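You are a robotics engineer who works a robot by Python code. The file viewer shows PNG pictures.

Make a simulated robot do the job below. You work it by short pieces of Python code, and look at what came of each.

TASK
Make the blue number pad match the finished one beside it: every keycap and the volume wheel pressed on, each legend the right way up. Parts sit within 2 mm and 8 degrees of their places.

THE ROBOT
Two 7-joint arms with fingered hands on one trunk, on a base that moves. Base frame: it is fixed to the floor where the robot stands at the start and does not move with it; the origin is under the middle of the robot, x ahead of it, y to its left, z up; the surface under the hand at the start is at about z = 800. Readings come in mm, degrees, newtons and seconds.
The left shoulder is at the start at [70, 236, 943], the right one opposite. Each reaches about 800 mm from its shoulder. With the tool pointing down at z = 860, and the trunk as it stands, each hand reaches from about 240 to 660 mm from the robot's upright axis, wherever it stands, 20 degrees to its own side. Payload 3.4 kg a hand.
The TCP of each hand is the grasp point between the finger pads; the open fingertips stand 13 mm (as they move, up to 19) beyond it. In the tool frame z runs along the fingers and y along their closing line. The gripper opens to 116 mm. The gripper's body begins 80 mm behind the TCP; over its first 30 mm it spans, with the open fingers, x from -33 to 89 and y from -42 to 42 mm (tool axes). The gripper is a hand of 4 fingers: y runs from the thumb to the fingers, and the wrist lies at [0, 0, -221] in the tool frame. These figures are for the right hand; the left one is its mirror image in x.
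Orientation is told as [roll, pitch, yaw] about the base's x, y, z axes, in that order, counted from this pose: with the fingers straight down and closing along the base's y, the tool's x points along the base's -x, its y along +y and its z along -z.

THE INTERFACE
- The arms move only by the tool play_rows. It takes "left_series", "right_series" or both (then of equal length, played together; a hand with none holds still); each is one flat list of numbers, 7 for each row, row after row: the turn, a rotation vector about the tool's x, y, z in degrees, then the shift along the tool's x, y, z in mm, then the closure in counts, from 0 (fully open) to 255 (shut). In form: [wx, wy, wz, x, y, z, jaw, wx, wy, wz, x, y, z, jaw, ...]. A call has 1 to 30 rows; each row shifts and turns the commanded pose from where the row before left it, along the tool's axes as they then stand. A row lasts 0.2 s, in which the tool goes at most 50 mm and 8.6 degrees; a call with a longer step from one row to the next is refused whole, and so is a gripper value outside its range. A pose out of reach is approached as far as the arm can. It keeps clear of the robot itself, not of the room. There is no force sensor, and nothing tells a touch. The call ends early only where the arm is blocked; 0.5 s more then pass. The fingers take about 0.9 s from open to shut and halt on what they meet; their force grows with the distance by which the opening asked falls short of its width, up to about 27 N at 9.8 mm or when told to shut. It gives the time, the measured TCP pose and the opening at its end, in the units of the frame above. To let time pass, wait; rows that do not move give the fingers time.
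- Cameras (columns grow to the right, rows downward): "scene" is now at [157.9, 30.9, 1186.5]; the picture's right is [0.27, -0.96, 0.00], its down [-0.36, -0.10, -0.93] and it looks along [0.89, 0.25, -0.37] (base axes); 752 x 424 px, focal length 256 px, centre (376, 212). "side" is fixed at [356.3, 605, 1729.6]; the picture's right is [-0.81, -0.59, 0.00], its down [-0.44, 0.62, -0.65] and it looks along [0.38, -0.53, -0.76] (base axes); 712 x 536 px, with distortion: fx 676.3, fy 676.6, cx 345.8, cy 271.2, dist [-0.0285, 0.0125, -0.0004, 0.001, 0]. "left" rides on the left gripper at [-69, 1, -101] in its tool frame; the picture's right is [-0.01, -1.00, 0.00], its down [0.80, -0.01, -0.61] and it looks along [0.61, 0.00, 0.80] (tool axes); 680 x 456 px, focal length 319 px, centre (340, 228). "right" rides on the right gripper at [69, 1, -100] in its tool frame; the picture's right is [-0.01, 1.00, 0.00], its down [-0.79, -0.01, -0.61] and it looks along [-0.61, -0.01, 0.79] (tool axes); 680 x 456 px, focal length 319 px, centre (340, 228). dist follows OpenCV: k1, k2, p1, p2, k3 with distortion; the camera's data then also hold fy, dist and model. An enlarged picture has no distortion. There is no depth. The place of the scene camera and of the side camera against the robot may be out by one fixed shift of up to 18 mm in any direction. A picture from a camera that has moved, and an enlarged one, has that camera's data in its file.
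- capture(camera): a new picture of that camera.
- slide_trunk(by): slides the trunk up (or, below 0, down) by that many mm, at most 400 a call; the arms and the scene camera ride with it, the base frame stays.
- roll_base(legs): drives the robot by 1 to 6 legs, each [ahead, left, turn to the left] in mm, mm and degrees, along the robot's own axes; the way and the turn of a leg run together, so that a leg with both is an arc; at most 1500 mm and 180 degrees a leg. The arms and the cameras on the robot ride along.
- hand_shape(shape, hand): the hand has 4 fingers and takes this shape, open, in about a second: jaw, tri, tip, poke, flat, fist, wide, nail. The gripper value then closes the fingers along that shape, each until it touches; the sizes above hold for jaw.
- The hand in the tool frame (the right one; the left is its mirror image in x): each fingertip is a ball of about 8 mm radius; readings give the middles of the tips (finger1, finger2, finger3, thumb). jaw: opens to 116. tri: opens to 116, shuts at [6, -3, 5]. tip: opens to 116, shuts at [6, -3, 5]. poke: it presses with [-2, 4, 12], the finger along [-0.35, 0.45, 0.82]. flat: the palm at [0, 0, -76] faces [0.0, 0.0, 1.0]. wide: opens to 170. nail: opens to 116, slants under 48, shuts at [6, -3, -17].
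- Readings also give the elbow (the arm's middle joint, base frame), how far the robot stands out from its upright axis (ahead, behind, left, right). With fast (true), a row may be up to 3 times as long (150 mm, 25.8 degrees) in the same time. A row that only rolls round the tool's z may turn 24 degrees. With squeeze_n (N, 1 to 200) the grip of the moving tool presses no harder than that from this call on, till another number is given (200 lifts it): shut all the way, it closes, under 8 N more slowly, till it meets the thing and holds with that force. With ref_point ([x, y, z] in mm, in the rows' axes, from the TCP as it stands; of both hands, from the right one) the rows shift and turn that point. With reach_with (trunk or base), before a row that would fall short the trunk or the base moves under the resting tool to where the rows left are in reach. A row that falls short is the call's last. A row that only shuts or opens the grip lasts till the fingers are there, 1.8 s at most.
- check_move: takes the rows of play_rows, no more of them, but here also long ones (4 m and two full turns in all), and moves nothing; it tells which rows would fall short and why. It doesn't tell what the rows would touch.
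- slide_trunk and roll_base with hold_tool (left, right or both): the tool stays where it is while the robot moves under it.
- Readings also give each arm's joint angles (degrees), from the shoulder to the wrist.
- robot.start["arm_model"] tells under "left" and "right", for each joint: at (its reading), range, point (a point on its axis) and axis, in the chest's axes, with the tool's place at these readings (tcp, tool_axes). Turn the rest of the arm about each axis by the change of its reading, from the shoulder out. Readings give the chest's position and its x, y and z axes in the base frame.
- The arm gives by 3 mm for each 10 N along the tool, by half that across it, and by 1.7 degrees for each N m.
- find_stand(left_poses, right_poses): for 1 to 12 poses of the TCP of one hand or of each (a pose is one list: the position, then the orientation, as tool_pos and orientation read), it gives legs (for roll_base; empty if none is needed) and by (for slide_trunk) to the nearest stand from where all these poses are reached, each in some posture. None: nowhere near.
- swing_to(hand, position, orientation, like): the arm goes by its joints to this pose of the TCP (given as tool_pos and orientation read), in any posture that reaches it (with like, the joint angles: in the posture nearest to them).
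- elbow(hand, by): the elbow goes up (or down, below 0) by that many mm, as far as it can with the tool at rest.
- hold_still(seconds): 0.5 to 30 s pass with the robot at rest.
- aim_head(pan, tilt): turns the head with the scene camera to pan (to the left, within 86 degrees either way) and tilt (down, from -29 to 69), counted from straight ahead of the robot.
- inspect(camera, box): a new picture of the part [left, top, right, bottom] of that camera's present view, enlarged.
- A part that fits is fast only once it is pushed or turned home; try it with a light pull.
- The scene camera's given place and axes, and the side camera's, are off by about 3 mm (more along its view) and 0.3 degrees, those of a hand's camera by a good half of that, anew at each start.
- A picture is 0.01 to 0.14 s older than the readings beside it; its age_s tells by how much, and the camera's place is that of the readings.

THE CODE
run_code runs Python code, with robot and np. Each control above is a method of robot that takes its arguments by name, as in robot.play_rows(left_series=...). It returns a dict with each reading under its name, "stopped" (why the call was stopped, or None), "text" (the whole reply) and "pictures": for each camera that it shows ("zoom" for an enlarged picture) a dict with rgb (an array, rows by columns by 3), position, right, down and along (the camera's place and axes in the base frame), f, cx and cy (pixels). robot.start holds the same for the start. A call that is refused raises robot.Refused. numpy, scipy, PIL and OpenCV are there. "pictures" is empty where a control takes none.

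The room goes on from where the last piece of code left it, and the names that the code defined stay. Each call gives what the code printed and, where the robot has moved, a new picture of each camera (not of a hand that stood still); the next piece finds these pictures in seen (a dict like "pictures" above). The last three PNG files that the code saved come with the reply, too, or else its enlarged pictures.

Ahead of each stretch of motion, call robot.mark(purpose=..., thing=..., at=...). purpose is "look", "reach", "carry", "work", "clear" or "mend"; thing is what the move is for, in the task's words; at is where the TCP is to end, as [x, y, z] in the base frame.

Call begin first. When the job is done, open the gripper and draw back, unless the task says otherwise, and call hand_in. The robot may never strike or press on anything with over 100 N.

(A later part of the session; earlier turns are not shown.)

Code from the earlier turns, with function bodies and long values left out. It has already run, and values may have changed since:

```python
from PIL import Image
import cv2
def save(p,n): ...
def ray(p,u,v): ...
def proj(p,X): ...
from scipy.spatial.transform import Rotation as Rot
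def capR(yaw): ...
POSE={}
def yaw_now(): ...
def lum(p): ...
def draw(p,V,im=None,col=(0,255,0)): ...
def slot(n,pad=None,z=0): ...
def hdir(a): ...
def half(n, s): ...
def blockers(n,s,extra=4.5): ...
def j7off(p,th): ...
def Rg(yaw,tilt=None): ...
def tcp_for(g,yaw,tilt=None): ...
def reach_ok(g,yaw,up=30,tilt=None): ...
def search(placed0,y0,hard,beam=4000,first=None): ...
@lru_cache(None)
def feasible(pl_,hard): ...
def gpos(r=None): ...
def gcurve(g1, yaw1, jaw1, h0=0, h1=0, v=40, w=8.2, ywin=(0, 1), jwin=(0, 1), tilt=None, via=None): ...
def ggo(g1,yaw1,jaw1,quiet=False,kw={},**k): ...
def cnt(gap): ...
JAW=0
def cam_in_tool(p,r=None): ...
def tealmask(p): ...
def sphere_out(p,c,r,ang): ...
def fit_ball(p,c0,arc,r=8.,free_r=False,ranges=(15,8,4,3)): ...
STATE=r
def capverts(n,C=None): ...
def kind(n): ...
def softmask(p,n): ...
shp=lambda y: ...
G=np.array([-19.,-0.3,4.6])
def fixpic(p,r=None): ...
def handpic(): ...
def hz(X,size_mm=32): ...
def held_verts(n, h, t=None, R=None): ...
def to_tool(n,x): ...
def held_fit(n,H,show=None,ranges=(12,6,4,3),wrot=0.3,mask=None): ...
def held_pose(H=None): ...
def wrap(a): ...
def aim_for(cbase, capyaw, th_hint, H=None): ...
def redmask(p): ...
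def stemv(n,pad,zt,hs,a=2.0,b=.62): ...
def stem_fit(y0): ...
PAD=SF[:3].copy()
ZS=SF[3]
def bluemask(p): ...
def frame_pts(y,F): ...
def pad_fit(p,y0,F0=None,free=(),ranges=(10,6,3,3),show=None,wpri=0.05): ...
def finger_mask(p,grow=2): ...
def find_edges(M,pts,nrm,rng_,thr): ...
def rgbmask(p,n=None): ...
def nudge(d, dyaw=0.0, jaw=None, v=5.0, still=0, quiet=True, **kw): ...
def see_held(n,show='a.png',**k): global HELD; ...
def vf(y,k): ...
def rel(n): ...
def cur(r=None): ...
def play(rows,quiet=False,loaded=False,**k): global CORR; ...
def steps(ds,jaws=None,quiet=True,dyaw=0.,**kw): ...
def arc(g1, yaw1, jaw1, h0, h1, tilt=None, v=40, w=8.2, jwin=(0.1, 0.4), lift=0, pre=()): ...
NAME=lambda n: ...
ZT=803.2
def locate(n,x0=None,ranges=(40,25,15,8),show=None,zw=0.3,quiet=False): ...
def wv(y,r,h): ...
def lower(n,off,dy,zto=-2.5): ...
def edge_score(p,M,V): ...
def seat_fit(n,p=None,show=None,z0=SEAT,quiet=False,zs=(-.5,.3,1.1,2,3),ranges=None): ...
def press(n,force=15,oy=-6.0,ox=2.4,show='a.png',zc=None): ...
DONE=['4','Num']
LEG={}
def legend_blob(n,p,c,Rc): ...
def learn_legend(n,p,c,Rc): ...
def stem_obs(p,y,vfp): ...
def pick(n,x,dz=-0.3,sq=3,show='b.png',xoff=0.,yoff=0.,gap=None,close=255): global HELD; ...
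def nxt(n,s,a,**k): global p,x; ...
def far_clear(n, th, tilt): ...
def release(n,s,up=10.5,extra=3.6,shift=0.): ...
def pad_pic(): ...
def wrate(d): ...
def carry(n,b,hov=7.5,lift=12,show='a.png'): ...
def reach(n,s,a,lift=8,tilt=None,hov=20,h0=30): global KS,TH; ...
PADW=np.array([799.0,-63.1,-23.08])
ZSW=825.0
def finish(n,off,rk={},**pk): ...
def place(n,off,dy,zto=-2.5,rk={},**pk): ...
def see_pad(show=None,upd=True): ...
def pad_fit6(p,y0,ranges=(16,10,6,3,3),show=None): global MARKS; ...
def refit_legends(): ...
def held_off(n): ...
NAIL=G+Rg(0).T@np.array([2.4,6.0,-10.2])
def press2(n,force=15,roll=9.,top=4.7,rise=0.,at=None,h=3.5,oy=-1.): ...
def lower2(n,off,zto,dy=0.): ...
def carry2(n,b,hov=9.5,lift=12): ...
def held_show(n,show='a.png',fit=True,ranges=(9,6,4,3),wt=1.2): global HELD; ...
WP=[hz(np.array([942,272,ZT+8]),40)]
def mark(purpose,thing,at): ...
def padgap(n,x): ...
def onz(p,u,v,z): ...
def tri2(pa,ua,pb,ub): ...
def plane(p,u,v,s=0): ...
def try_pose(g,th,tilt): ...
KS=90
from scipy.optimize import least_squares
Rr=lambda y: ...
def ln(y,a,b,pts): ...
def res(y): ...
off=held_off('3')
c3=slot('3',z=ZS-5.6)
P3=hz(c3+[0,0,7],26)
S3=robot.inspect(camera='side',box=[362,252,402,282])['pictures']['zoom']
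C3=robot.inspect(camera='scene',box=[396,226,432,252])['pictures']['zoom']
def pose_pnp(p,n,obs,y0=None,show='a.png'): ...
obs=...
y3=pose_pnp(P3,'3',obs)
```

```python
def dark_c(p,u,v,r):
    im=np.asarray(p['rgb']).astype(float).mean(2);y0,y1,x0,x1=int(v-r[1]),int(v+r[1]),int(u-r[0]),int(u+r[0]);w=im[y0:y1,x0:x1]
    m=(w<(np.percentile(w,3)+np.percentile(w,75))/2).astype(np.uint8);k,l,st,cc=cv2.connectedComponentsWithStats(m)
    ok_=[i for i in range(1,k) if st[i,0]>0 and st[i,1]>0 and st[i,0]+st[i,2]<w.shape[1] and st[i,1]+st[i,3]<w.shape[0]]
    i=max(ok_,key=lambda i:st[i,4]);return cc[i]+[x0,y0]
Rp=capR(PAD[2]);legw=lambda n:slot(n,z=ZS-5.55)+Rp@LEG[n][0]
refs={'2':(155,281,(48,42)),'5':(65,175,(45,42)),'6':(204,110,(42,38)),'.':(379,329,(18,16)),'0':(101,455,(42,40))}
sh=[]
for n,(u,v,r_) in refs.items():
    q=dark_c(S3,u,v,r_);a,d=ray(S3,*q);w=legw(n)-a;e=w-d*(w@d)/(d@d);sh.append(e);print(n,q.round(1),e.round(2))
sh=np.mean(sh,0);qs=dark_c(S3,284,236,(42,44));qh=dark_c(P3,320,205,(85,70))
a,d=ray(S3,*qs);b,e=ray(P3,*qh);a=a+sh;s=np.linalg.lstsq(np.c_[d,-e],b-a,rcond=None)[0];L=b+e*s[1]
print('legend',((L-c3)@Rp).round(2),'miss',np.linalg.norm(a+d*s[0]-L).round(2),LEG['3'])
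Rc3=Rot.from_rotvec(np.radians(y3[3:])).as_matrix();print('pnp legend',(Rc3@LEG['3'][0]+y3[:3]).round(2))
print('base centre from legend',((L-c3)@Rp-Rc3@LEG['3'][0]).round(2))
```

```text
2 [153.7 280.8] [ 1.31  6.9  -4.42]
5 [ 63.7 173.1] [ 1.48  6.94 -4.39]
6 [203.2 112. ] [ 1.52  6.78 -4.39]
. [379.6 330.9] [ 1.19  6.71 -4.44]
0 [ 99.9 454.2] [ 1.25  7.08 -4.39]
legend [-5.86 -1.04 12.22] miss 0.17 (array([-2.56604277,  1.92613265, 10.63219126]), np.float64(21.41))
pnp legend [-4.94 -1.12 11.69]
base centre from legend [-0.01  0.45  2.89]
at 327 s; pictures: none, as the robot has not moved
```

```python
def nail_rel(n):
    t,R=cur();return (t+R@NAIL-slot(n,z=ZS-5.6))@capR(PAD[2])
def nail_go(n,pts,jaws=None,**k):
    q=nail_rel(n);ds=[]
    for w in pts: ds.append(capR(PAD[2])@(np.array(w,float)-q));q=np.array(w,float)
    steps(ds,jaws=jaws,loaded=True,**k);see_pad(upd=False);print('nail at',nail_rel(n).round(2),STATE['left_fingertips'][0],STATE['left_fingertips'][3])
MEND=True;q=nail_rel('3');print(q.round(2))
mark('mend',NAME('3'),cur()[0]+capR(PAD[2])@(np.array([3.5,3.5,13])-q))
nail_go('3',[[q[0],q[1]+1,18.],[-1.5,-1.5,18.],[-1.5,-1.5,18.],[-1.5,-1.5,16.]],jaws=[JAW,250,255,255],squeeze_n=5)
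Image.fromarray(hz(slot('3',z=ZS+3),45)['rgb']).save('a.png')
save(robot.inspect(camera='scene',box=[396,226,432,252])['pictures']['zoom'],'b.png')
```

```text
[-1.03 -4.93 13.87]
   marks 11 res 0.4 pad [798.54 -63.77 -23.05 825.48  -0.02  -0.05] res 0.12 244
nail at [-1.59 -1.08 16.59] [-19.4, 5.9, 5.4] [-18.6, -5.3, 5.3]
at 329 s; pictures: scene, left, side, a.png, b.png
```

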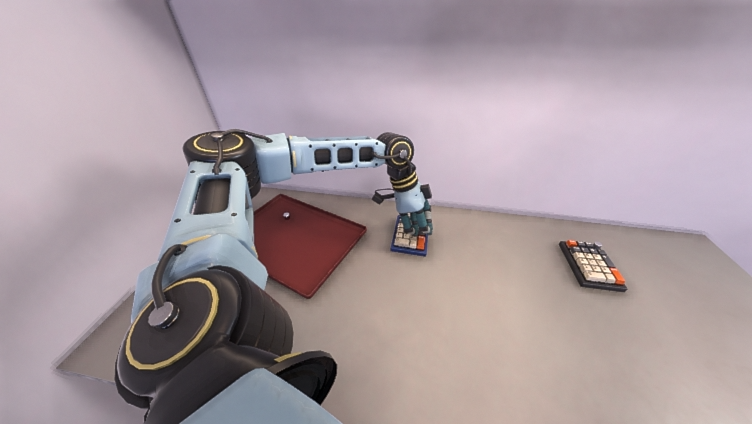

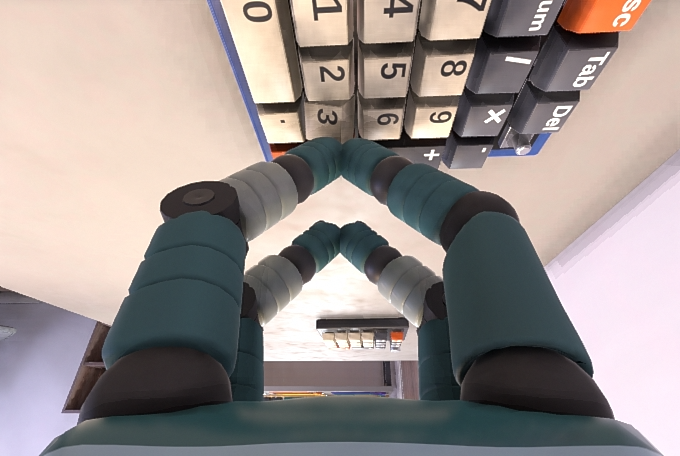

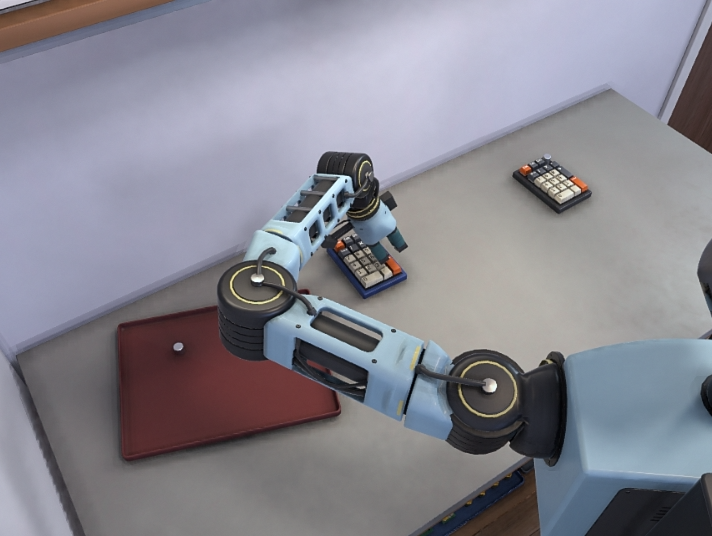

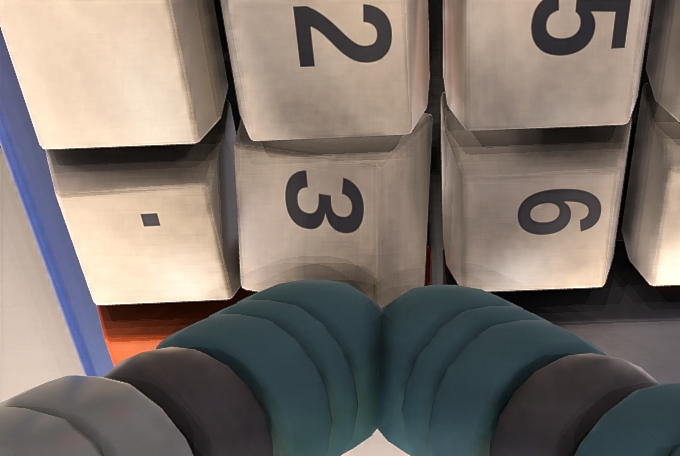

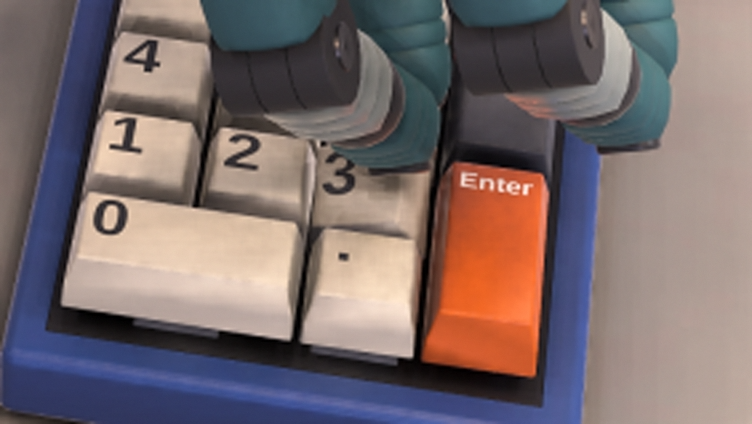

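```python
C3=robot.inspect(camera='scene',box=[396,226,432,252])['pictures']['zoom'];Rp=capR(PAD[2]);sh=[]
for n,(u,v,r_) in {'2':(243,151,(30,26)),'1':(125,134,(28,26)),'.':(343,257,(14,12)),'0':(110,217,(28,26)),'4':(141,56,(28,26))}.items():
    q=dark_c(C3,u,v,r_);a,d=ray(C3,*q);w=legw(n)-a;sh.append(w-d*(w@d)/(d@d))
print(np.round(sh,2));sh=np.mean(sh,0);t,R=cur()
print('NAIL predicted',proj(C3,t+R@NAIL-sh).round(1),'other end',proj(C3,t+R@(NAIL+[9,0,0])-sh).round(1))
for uv in [(369,174),(428,169)]:
    a,d=ray(C3,*uv);a=a+sh
    for zt in (13.0,13.65,14.3):
        o=R.T@(a-t);dd=R.T@d;print(uv,(o+dd*(zt-o[2])/dd[2]).round(1),end=' ')
    print()
print(NAIL)
```

```text
[[ 4.18 10.36  0.25]
 [ 3.96 10.66  0.39]
 [ 4.24 10.17 -0.05]
 [ 3.9  10.68  0.36]
 [ 4.08 10.61  0.49]]
NAIL predicted [372.4 156.7] other end [427.1 151.6]
(369, 174) [-23.9  10.4  13. ] (369, 174) [-24.2   9.7  13.6] (369, 174) [-24.5   9.   14.3] 
(428, 169) [-14.2  10.6  13. ] (428, 169) [-14.5   9.8  13.6] (428, 169) [-14.8   9.1  14.3] 
[-24.2773228    5.7         13.65261642]
at 329 s; pictures: 790_zoom.png
```

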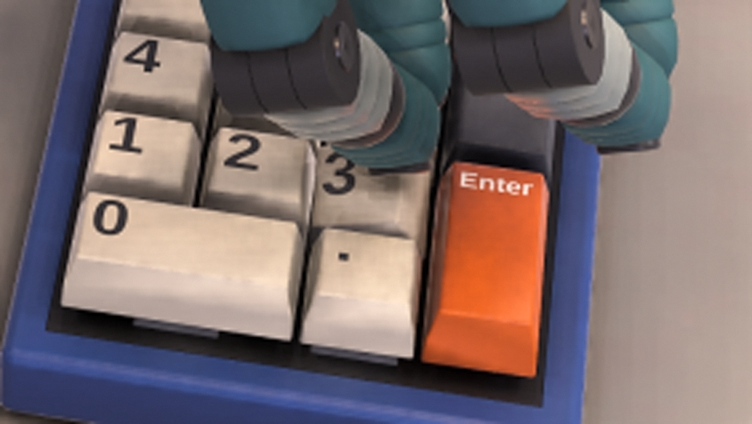

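```python
NAIL=np.array([-24.3,9.0,13.65]);print(nail_rel('3').round(2))
nail_go('3',[[-1.2,-1.2,15.],[-1.,-1.,13.7],[.5,.5,13.4],[2,2,13.2],[3.3,3.3,13.0]])
Image.fromarray(hz(slot('3',z=ZS+3),45)['rgb']).save('a.png')
save(robot.inspect(camera='scene',box=[396,226,432,252])['pictures']['zoom'],'b.png')
```

```text
[-1.82 -4.37 16.6 ]
   marks 11 res 0.29 pad [800.29 -64.17 -23.13 825.11  -0.03   0.06] res 0.13 186
nail at [ 3.5   2.64 12.55] [-19.4, 5.9, 5.4] [-18.6, -5.3, 5.3]
at 330 s; pictures: scene, left, side, a.png, b.png
```

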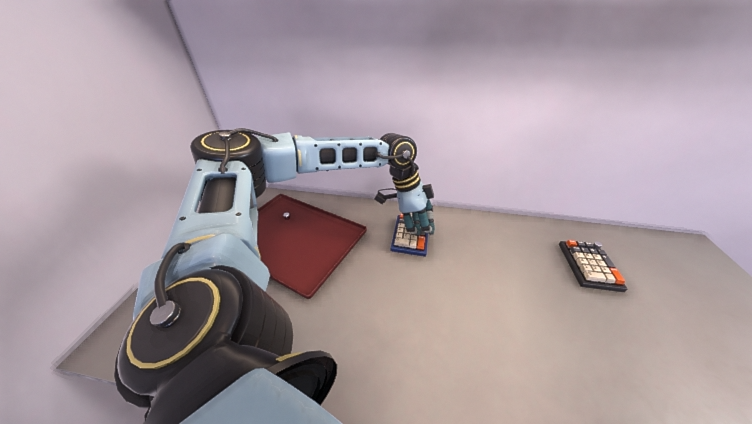

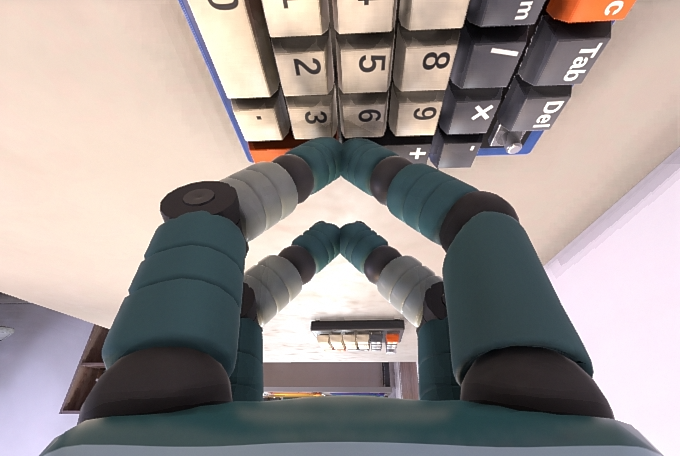

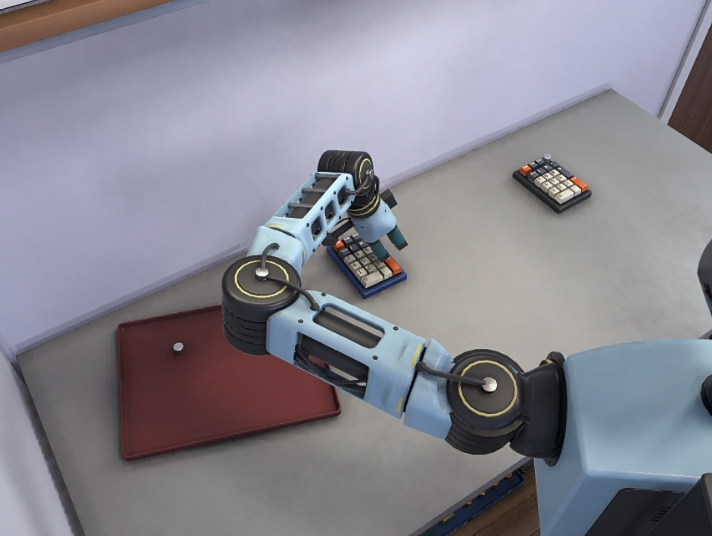

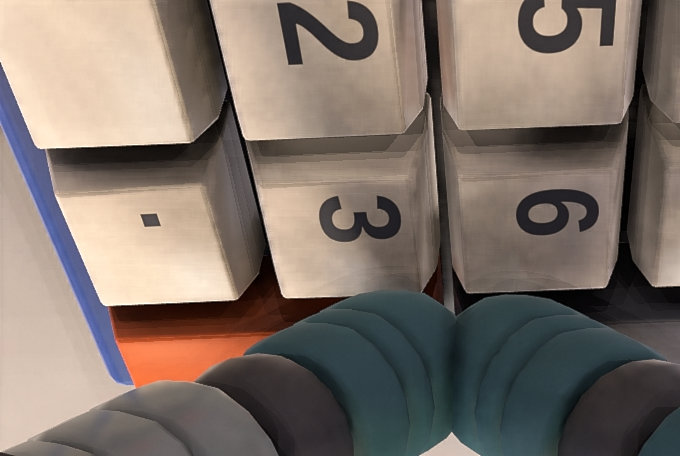

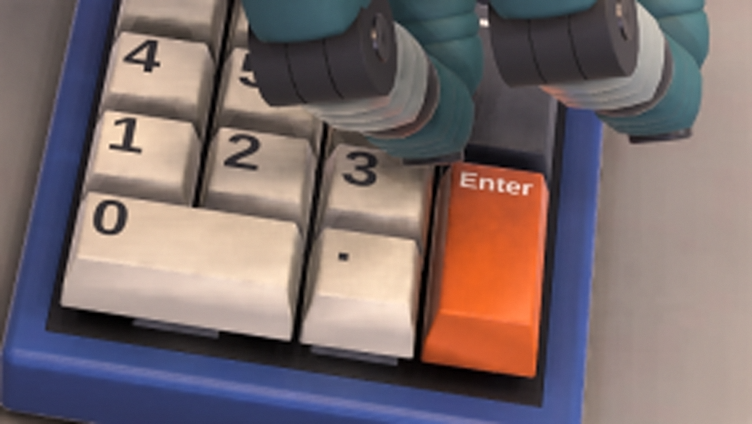

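```python
MEND=False
press2('3',roll=7.,oy=0.,h=2.8);DONE.append('3')
Image.fromarray(hz(slot('3',z=ZS+5),62)['rgb']).save('a.png')
save(robot.inspect(camera='scene',box=[396,226,432,252])['pictures']['zoom'],'b.png')
press2('5',roll=None,rise=9.,oy=-.5)
Image.fromarray(hz(slot('5',z=ZS+5),62)['rgb']).save('c.png')
```

```text
marks 11 res 0.32 pad [799.14 -62.31 -22.97 825.33  -0.11  -0.02] res 0.1 237
3 pressed: nail-centre cam dir -0.33 closing 0.0 z -0.33 force about 14 tips [-18.6, 6.5, 3.9] [-18.6, -5.3, 5.3] t 331.6
   marks 10 res 0.28 pad [799.57 -62.31 -23.02 825.14   0.04  -0.1 ] res 0.12 332
5 pressed: nail-centre cam dir 0.19 closing -0.83 z -0.25 force about 14 tips [-19.1, 6.1, 4.3] [-18.6, -5.3, 5.3] t 333.3
at 333 s; pictures: scene, left, side, a.png, b.png, c.png
```

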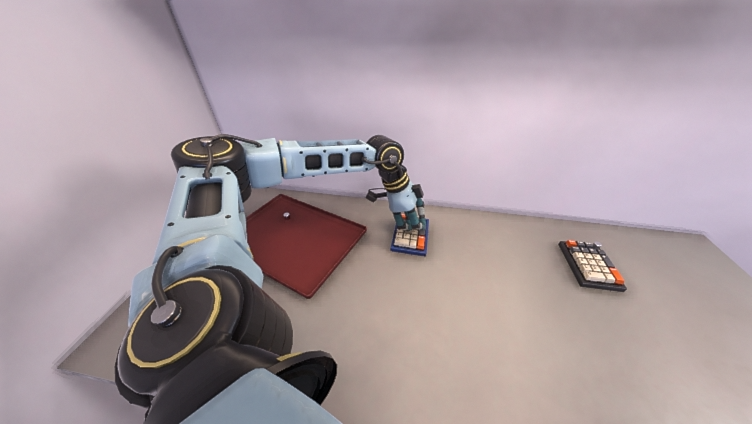

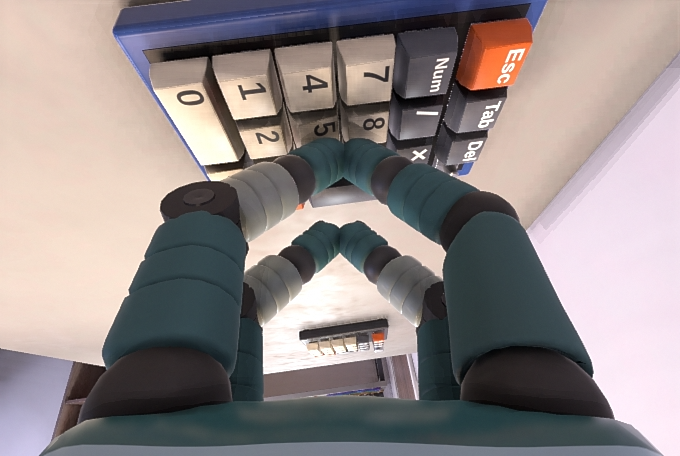

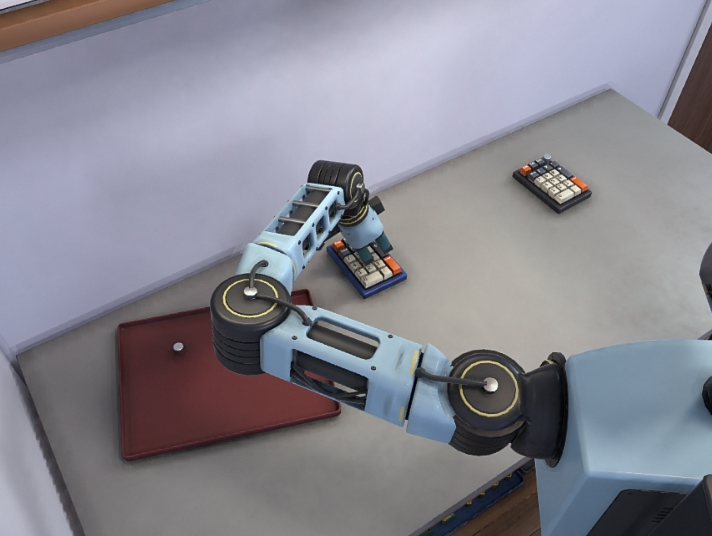

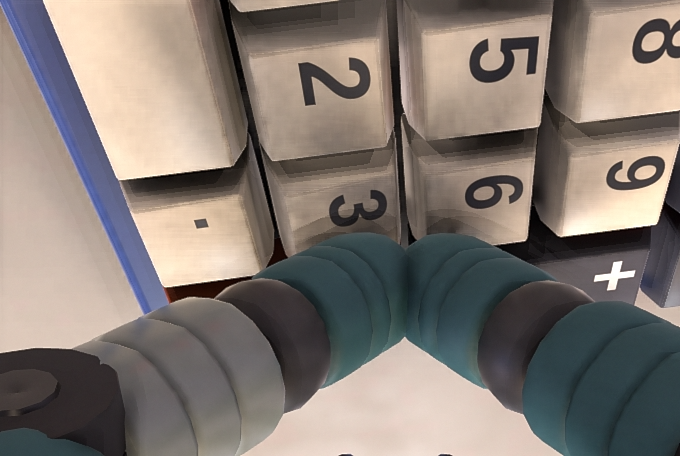

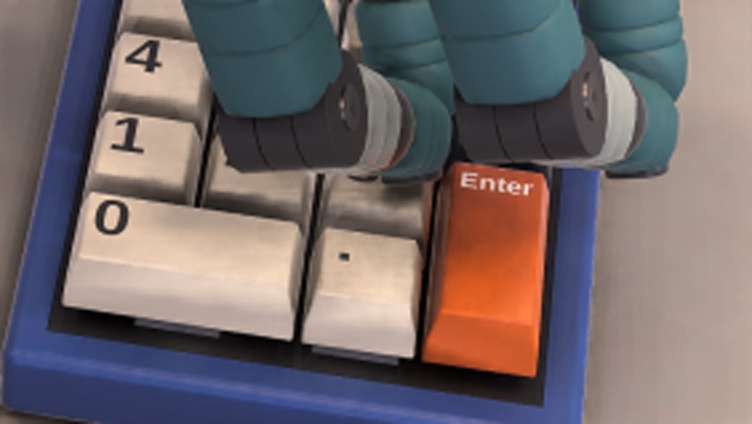

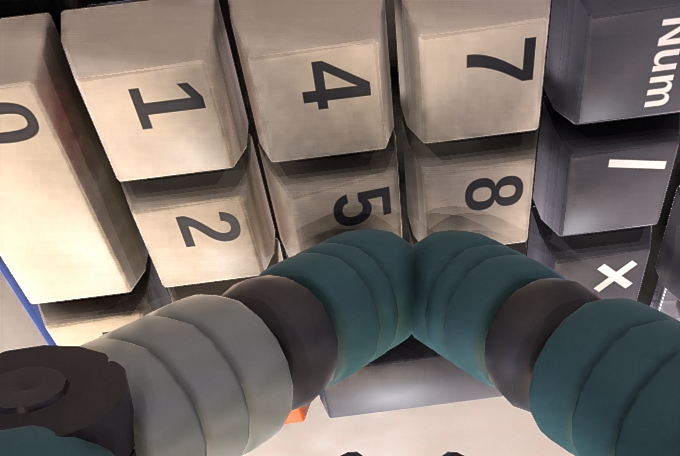

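```python
AN=np.linspace(0,2*np.pi,48,endpoint=False);CIR=np.c_[np.cos(AN),np.sin(AN),0*AN]
def wverts(r,h,ch,top=False):
    return np.vstack([CIR*r+[0,0,h-ch],CIR*(r-ch)+[0,0,h]]+([] if top else [CIR*r]))
def hull_d(p,V,pts):
    H_=cv2.convexHull(proj(p,V).astype(np.float32));return np.array([cv2.pointPolygonTest(H_,(float(a),float(b)),True) for a,b in pts])
def bright_contour(p,thr=150):
    im=np.asarray(p['rgb']).astype(float);m=(im[...,1:].min(2)>thr).astype(np.uint8);m=cv2.morphologyEx(m,cv2.MORPH_CLOSE,np.ones((9,9),np.uint8))
    cs,_=cv2.findContours(m,cv2.RETR_EXTERNAL,cv2.CHAIN_APPROX_NONE);return max(cs,key=cv2.contourArea)[:,0,:]
pw=WP[1];ct=bright_contour(pw,125)[::6]
side_pts=[(193,180),(205,158),(240,131),(290,112),(335,105),(370,108),(395,124),(215,226),(238,278),(420,168),(445,210)]
def f(y):
    c=np.r_[y[:2],803.55];return np.r_[hull_d(pw,wverts(*y[2:],top=True)+c,ct),3*hull_d(pw,wverts(*y[2:])+c,side_pts)]
s=least_squares(f,[942,272,7.9,15.3,.8],loss='soft_l1',diff_step=1e-4,x_scale=1);print(s.x.round(2),np.abs(s.fun).mean().round(2),s.fun[-11:].round(0)/3)
im=np.asarray(pw['rgb']).copy();cv2.polylines(im,[cv2.convexHull(proj(pw,wverts(*s.x[2:])+np.r_[s.x[:2],803.55]).astype(np.int32)),cv2.convexHull(proj(pw,wverts(*s.x[2:],top=True)+np.r_[s.x[:2],803.55]).astype(np.int32))],True,(0,255,0),1);Image.fromarray(im).save('a.png')
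WF=s.x.copy()
FS=robot.inspect(camera='side',box=[526,148,566,178])['pictures']['zoom'];save(FS,'b.png')
FC=robot.inspect(camera='scene',box=[574,236,612,258])['pictures']['zoom'];save(FC,'c.png')
```

```text
[940.95 272.4    7.93  15.13   0.88] 1.11 [ 0.66666667 -0.33333333 -1.33333333 -0.          1.          1.
 -0.66666667  5.33333333  3.66666667 -0.         -0.66666667]
at 333 s; pictures: a.png, b.png, c.png
```

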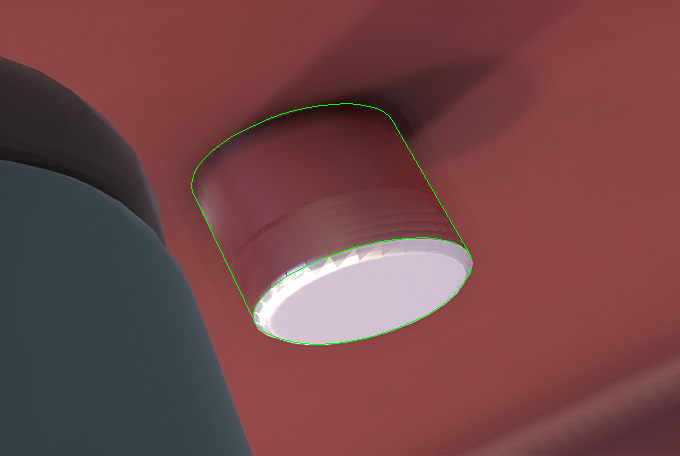

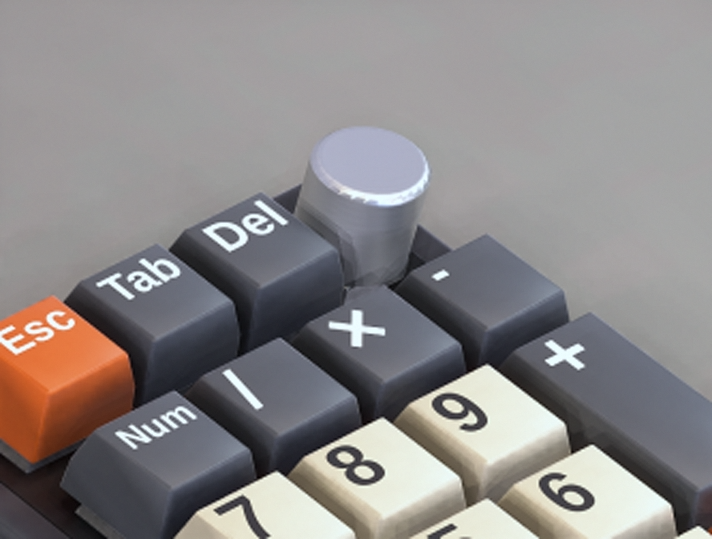

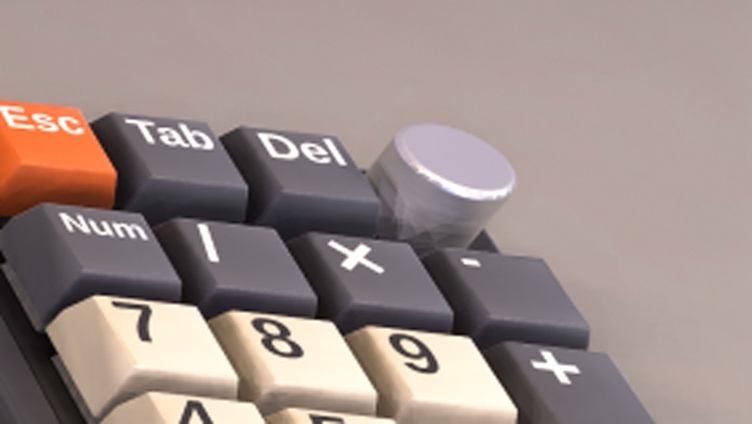

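```python
WR,WH,WC=7.95,15.15,.88
fin={}
for n,us,uc in [('x',(357,328),(363,256)),('-',(441,274),(471,262)),('/',(241,389),(209,243)),('wheel',(368,161),(455,158))]:
    a,b=tri2(FS,us,FC,uc);fin[n]=(a+b)/2;print(n,fin[n].round(2),np.linalg.norm(a-b).round(2))
print('finished: wheel top over legends',(fin['wheel'][2]-np.mean([fin[k][2] for k in 'x-/'])).round(2))
TILT=17.;POSE['wheel']=np.r_[WF[:2],0];KS=0;g=np.r_[WF[:2],ZT+14.]
mark('reach',NAME('wheel'),tcp_for(g,112))
arc(g+[0,0,22],112,cnt(16+9),30,30,lift=14,jwin=(.05,.3),w=wrate(112-yaw_now()))
pw=hz(np.r_[WF[:2],ZT+8],36);save(pw,'c.png');print(NAME('wheel'))
```

```text
x [ 646.25 -499.78  816.43] 0.56
- [ 641.59 -515.12  817.05] 1.4
/ [ 653.31 -478.59  816.67] 1.21
wheel [ 658.46 -526.87  820.36] 1.43
finished: wheel top over legends 3.64
arrived, off by [ 0.9 -0.3  0.3] rows 13 q [109.6, 112.5, -104.9, 80.0, -86.7, 78.8, 48.9] t 336.6
volume wheel
at 337 s; pictures: scene, left, side, c.png
```

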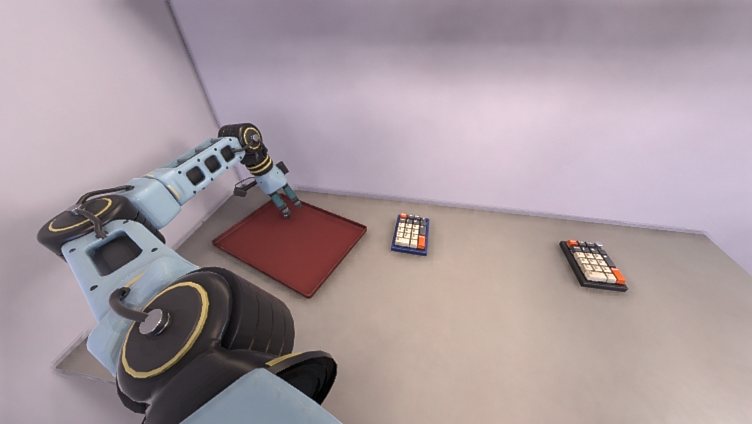

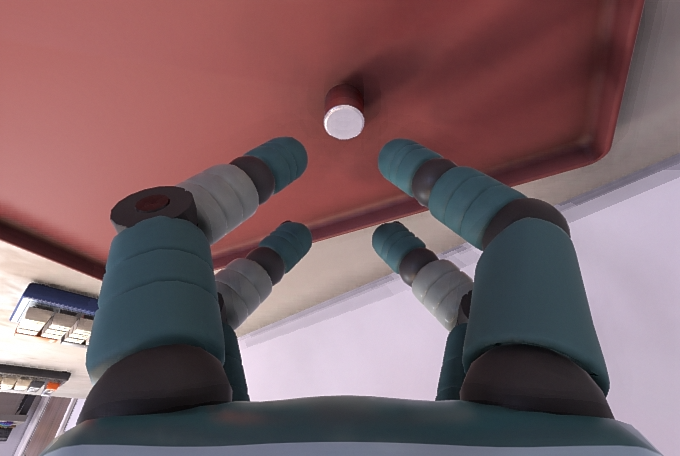

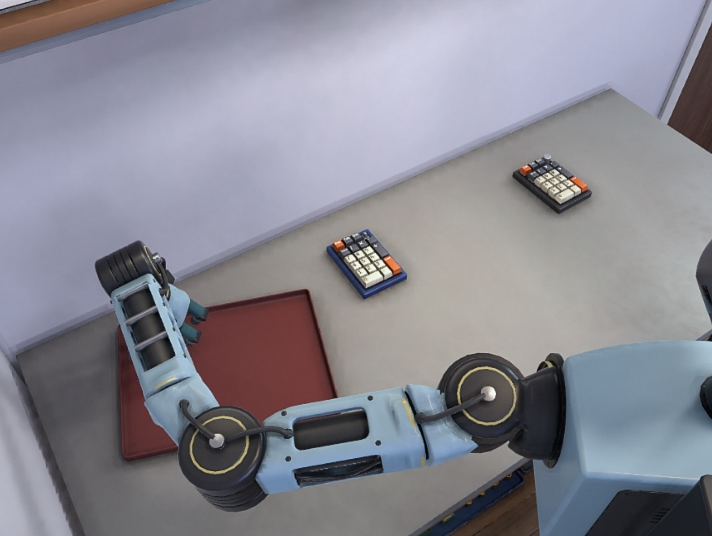

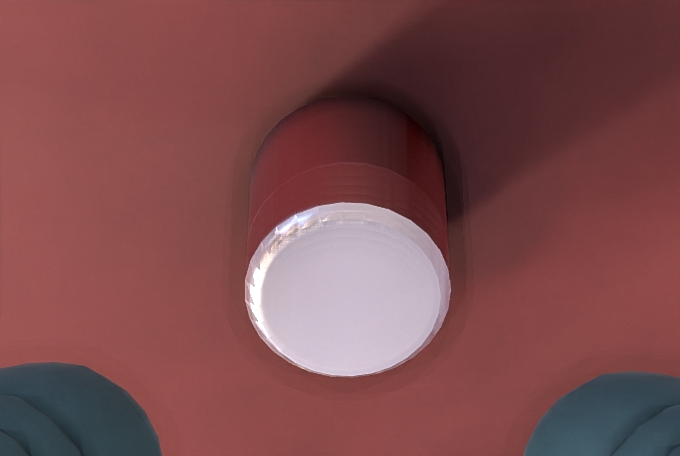

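```python
def wdraw(p,V,Vt,name):
    im=np.asarray(p['rgb']).copy();cv2.polylines(im,[cv2.convexHull(np.round(proj(p,W_)*8).astype(np.int32)) for W_ in (V,Vt)],True,(0,255,0),1,cv2.LINE_AA,3);Image.fromarray(im).save(name)
def wheel_fit(p,c0,r=None,zw=1.,show='a.png',thr=95,extra=[]):
    ct=bright_contour(p,thr)[::4];fm=finger_mask(p,4);ct=np.array([q for q in ct if not fm[q[1],q[0]]])
    def f(y):
        rr=r or y[3];o=hull_d(p,wverts(rr,WH,WC,True)+y[:3],ct)-.5
        return np.r_[o,(y[2]-c0[2])*zw,(y[3]-WR)*.01,hull_d(p,wverts(rr,WH,WC)+y[:3],extra) if len(extra) else []]
    s=least_squares(f,np.r_[c0,WR],loss='soft_l1',diff_step=[2e-5,5e-5,2e-5,2e-3]);y=s.x;rr=r or y[3]
    wdraw(p,wverts(rr,WH,WC)+y[:3],wverts(rr,WH,WC,True)+y[:3],show);d=y[:3]-gpos();th=yaw_now()
    print('wheel',y.round(2),'res',np.abs(s.fun).mean().round(2),len(ct),'| to pinch: cam dir',round(d@hdir(th),2),'closing',round(d@hdir(th+90),2),'z',round(d[2],2));return y[:3]
xw=wheel_fit(pw,np.r_[WF[:2],ZT],r=None,zw=100);xw2=wheel_fit(pw,np.r_[WF[:2],ZT],r=8.,zw=.1)
BS=robot.inspect(camera='side',box=[320,224,416,296])['pictures']['zoom'];save(BS,'b.png')
BC=robot.inspect(camera='scene',box=[380,208,450,258])['pictures']['zoom'];save(BC,'c.png')
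```

```text
wheel [942.12 271.21 803.2    8.06] res 0.3 136 | to pinch: cam dir -0.91 closing 0.07 z -36.32
wheel [941.89 271.74 804.     7.95] res 0.31 136 | to pinch: cam dir -0.33 closing 0.08 z -35.52
at 337 s; pictures: a.png, b.png, c.png
```

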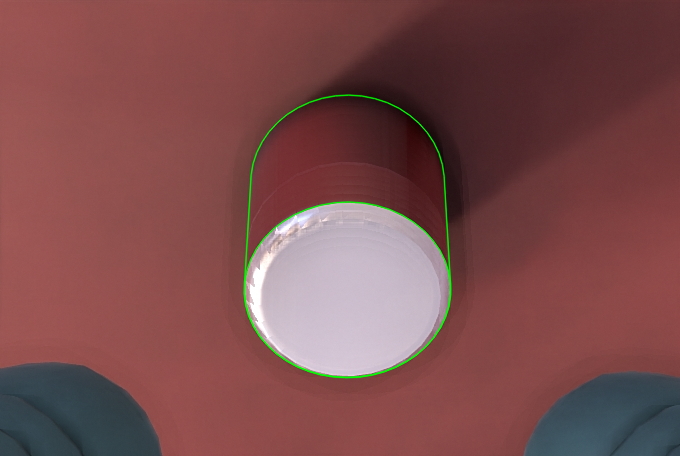

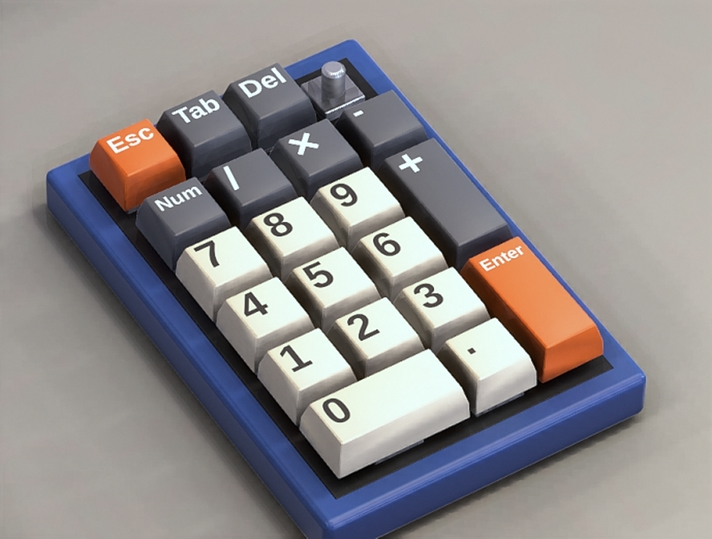

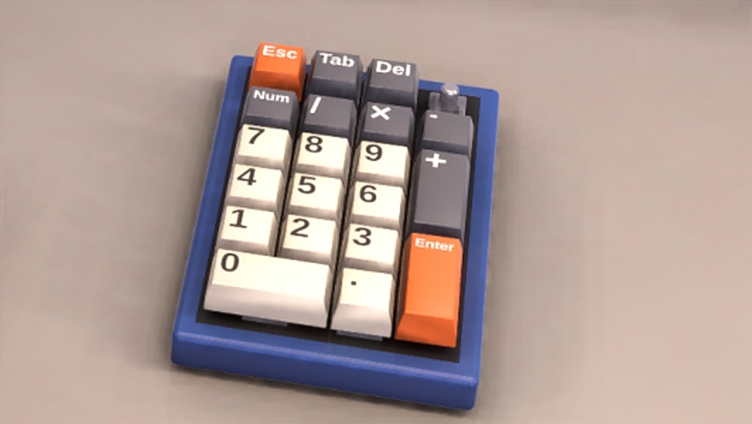

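```python
xw=(xw+xw2)/2;th=yaw_now();d=xw+[0,0,13.7]-1.3*hdir(th+90)-gpos();print(d.round(2))
steps([d*[.65,.65,.4],d*[.35,.35,.32],d*[0,0,.2],d*[0,0,.08]])
pw=hz(xw+[0,0,8],36);xw=wheel_fit(pw,xw,r=8.03,zw=.3)
```

```text
[  1.37  -0.11 -22.22]
wheel [941.78 271.91 802.79   7.95] res 0.48 134 | to pinch: cam dir 0.67 closing 0.77 z -13.52
at 338 s; pictures: scene, left, side, a.png
```

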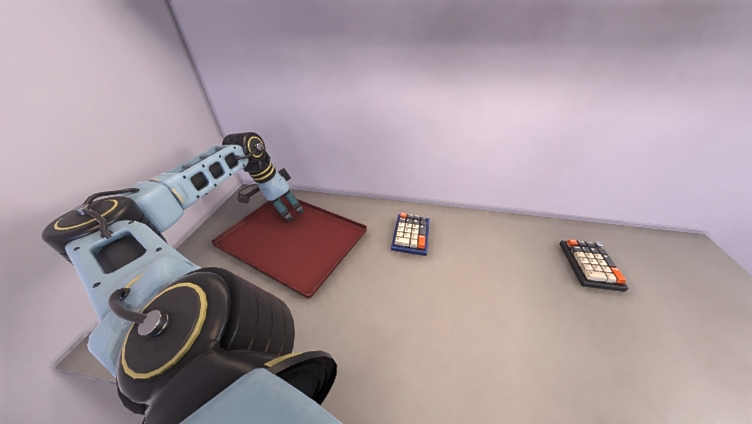

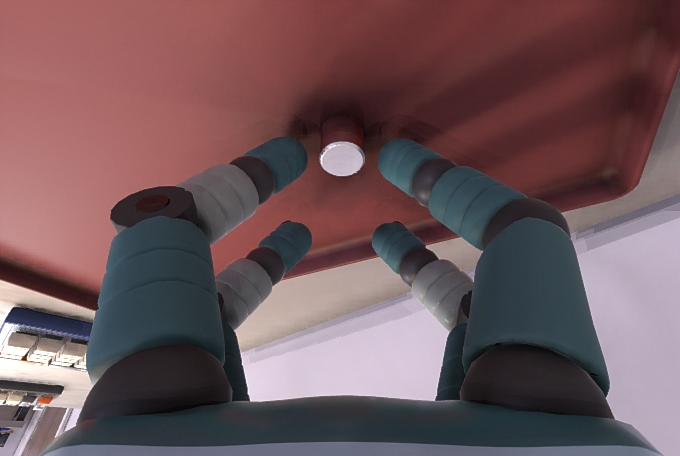

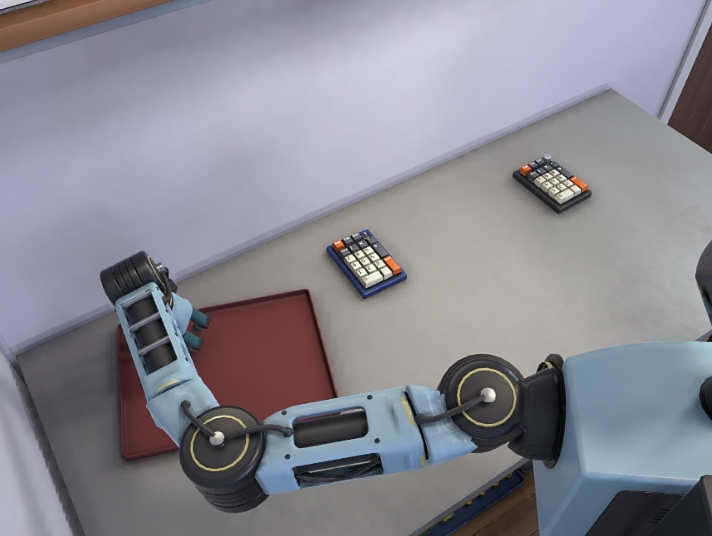

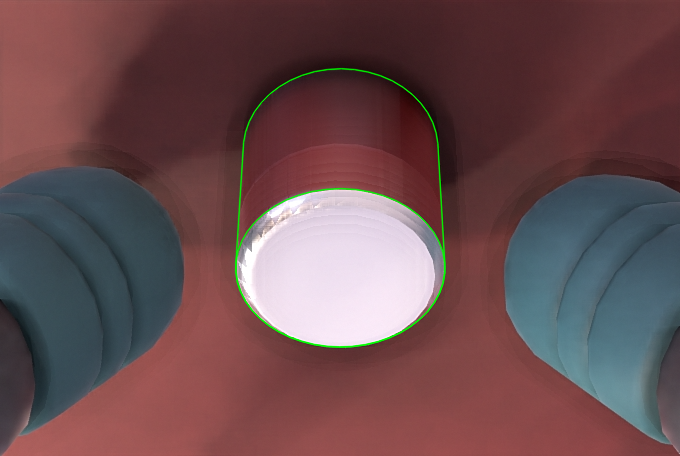

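```python
play([0.]*6+[255.]+([0.]*6+[255.])*3,True,loaded=True,squeeze_n=4)
pw=hz(xw+[0,0,8],36);xw_b=xw.copy();xw=wheel_fit(pw,xw,r=8.03,zw=30)
print(STATE['left_finger_gap'],STATE['left_fingertips'])
```

```text
wheel [941.29 272.42 803.4    7.95] res 13.11 104 | to pinch: cam dir 1.53 closing 1.27 z -13.01
6.4 [[-18.8, 15.0, 5.4], [19.1, 6.8, 4.1], [18.8, -7.4, 4.2], [-17.7, -13.5, 4.3]]
at 340 s; pictures: scene, left, side, a.png
```

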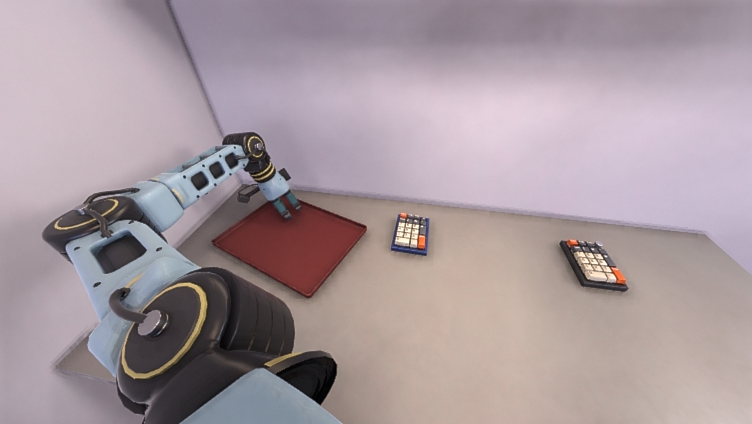

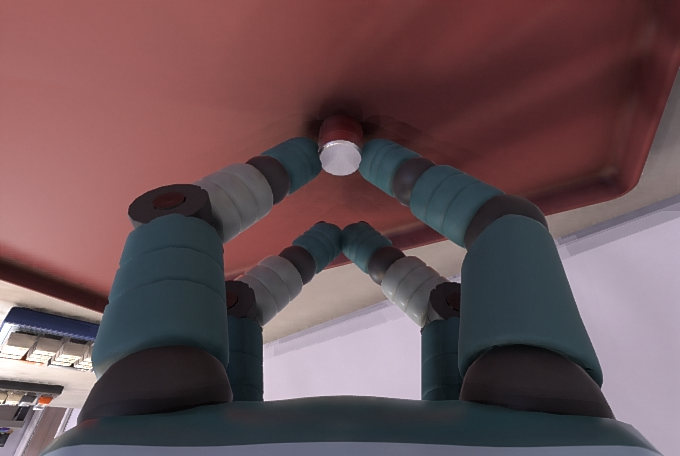

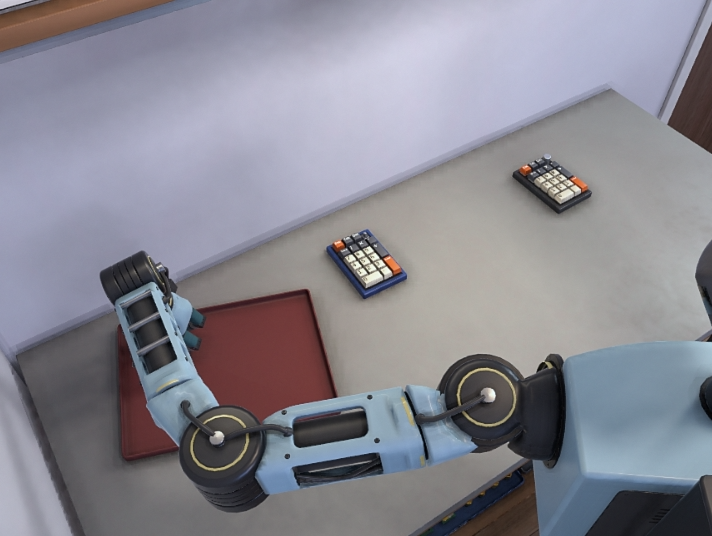

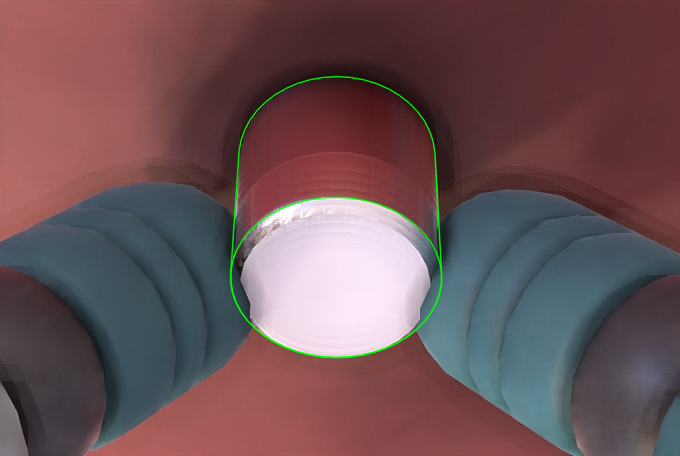

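```python
WR=8.03
def wheel_fit2(p,c0,Rw=np.eye(3),fixz=False,thr=95,extra=[],tiltw=None,show='a.png',ct=None):
    if ct is None: ct=bright_contour(p,thr)[::2]
    fm=finger_mask(p,4);ct=np.array([q for q in ct if not fm[int(q[1]),int(q[0])]]);top=c0+Rw@[0,0,WH-1.5];v=top-p['position'];v/=np.linalg.norm(v)
    X=lambda y,t:(wverts(WR,WH,WC,t)@Rw.T+c0-top)@Rot.from_rotvec(np.radians([y[3],y[4],0])).as_matrix().T+top+y[:3]
    y=np.zeros(5)
    for rg in (22,8,3,2):
        use=ct[np.abs(hull_d(p,X(y,True),ct)-.5)<rg]
        f=lambda z:np.r_[hull_d(p,X(z-1,True),use)-.5,4*hull_d(p,X(z-1,False),extra) if len(extra) else [],(z[2]-1 if fixz else (z[:3]-1)@v)*100,(z[3:]-1)*(100 if tiltw is None else tiltw)]
        y=least_squares(f,y+1,loss=lambda r:np.array([np.where(r<1e9,r,r),np.ones_like(r),0*r]),diff_step=2e-2).x-1
    Rn=Rot.from_rotvec(np.radians([y[3],y[4],0])).as_matrix();c=(c0-top)@Rn.T+top+y[:3]
    wdraw(p,X(y,False),X(y,True),show);d=c-gpos();th=yaw_now()
    print('wheel shift',y.round(2),'res',np.abs(hull_d(p,X(y,True),use)-.5).mean().round(2),len(use),'| base to pinch: cam dir',round(d@hdir(th),2),'closing',round(d@hdir(th+90),2),'z',round(d[2],2));return c,Rn@Rw
cw,Rw=wheel_fit2(pw,xw_b,fixz=True,show='b.png')
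t,R=cur();HW=(R.T@(cw-t),R.T@Rw)
th=PADW[2]+135;g=slot('wheel',PADW,ZSW+12.)-Rg(th)@(HW[0]-G)
mark('carry',NAME('wheel'),tcp_for(g-[0,0,13.5],th))
arc(g,th,JAW,45,40,lift=12,w=wrate(th-yaw_now()))
see_pad(show='c.png');t,R=cur();cw=t+R@HW[0];pw=hz(cw+[0,0,3],44);save(pw,'a.png');print((cw-slot('wheel',z=ZS)).round(2))
```

```text
wheel shift [-0.42  0.02  0.02 -0.01 -0.01] res 1.04 162 | base to pinch: cam dir 1.04 closing 1.39 z -13.61
arrived, off by [-1.5 -0.  -0.8] rows 14 q [103.4, 61.8, -111.0, 81.5, -85.6, 65.0, 100.5] t 342.9
   marks 5 res 0.4 pad [798.11 -63.19 -22.98 824.11   0.05  -0.04] res 0.11 114
[-0.61 -0.09 12.43]
at 343 s; pictures: scene, left, side, b.png, c.png, a.png
```

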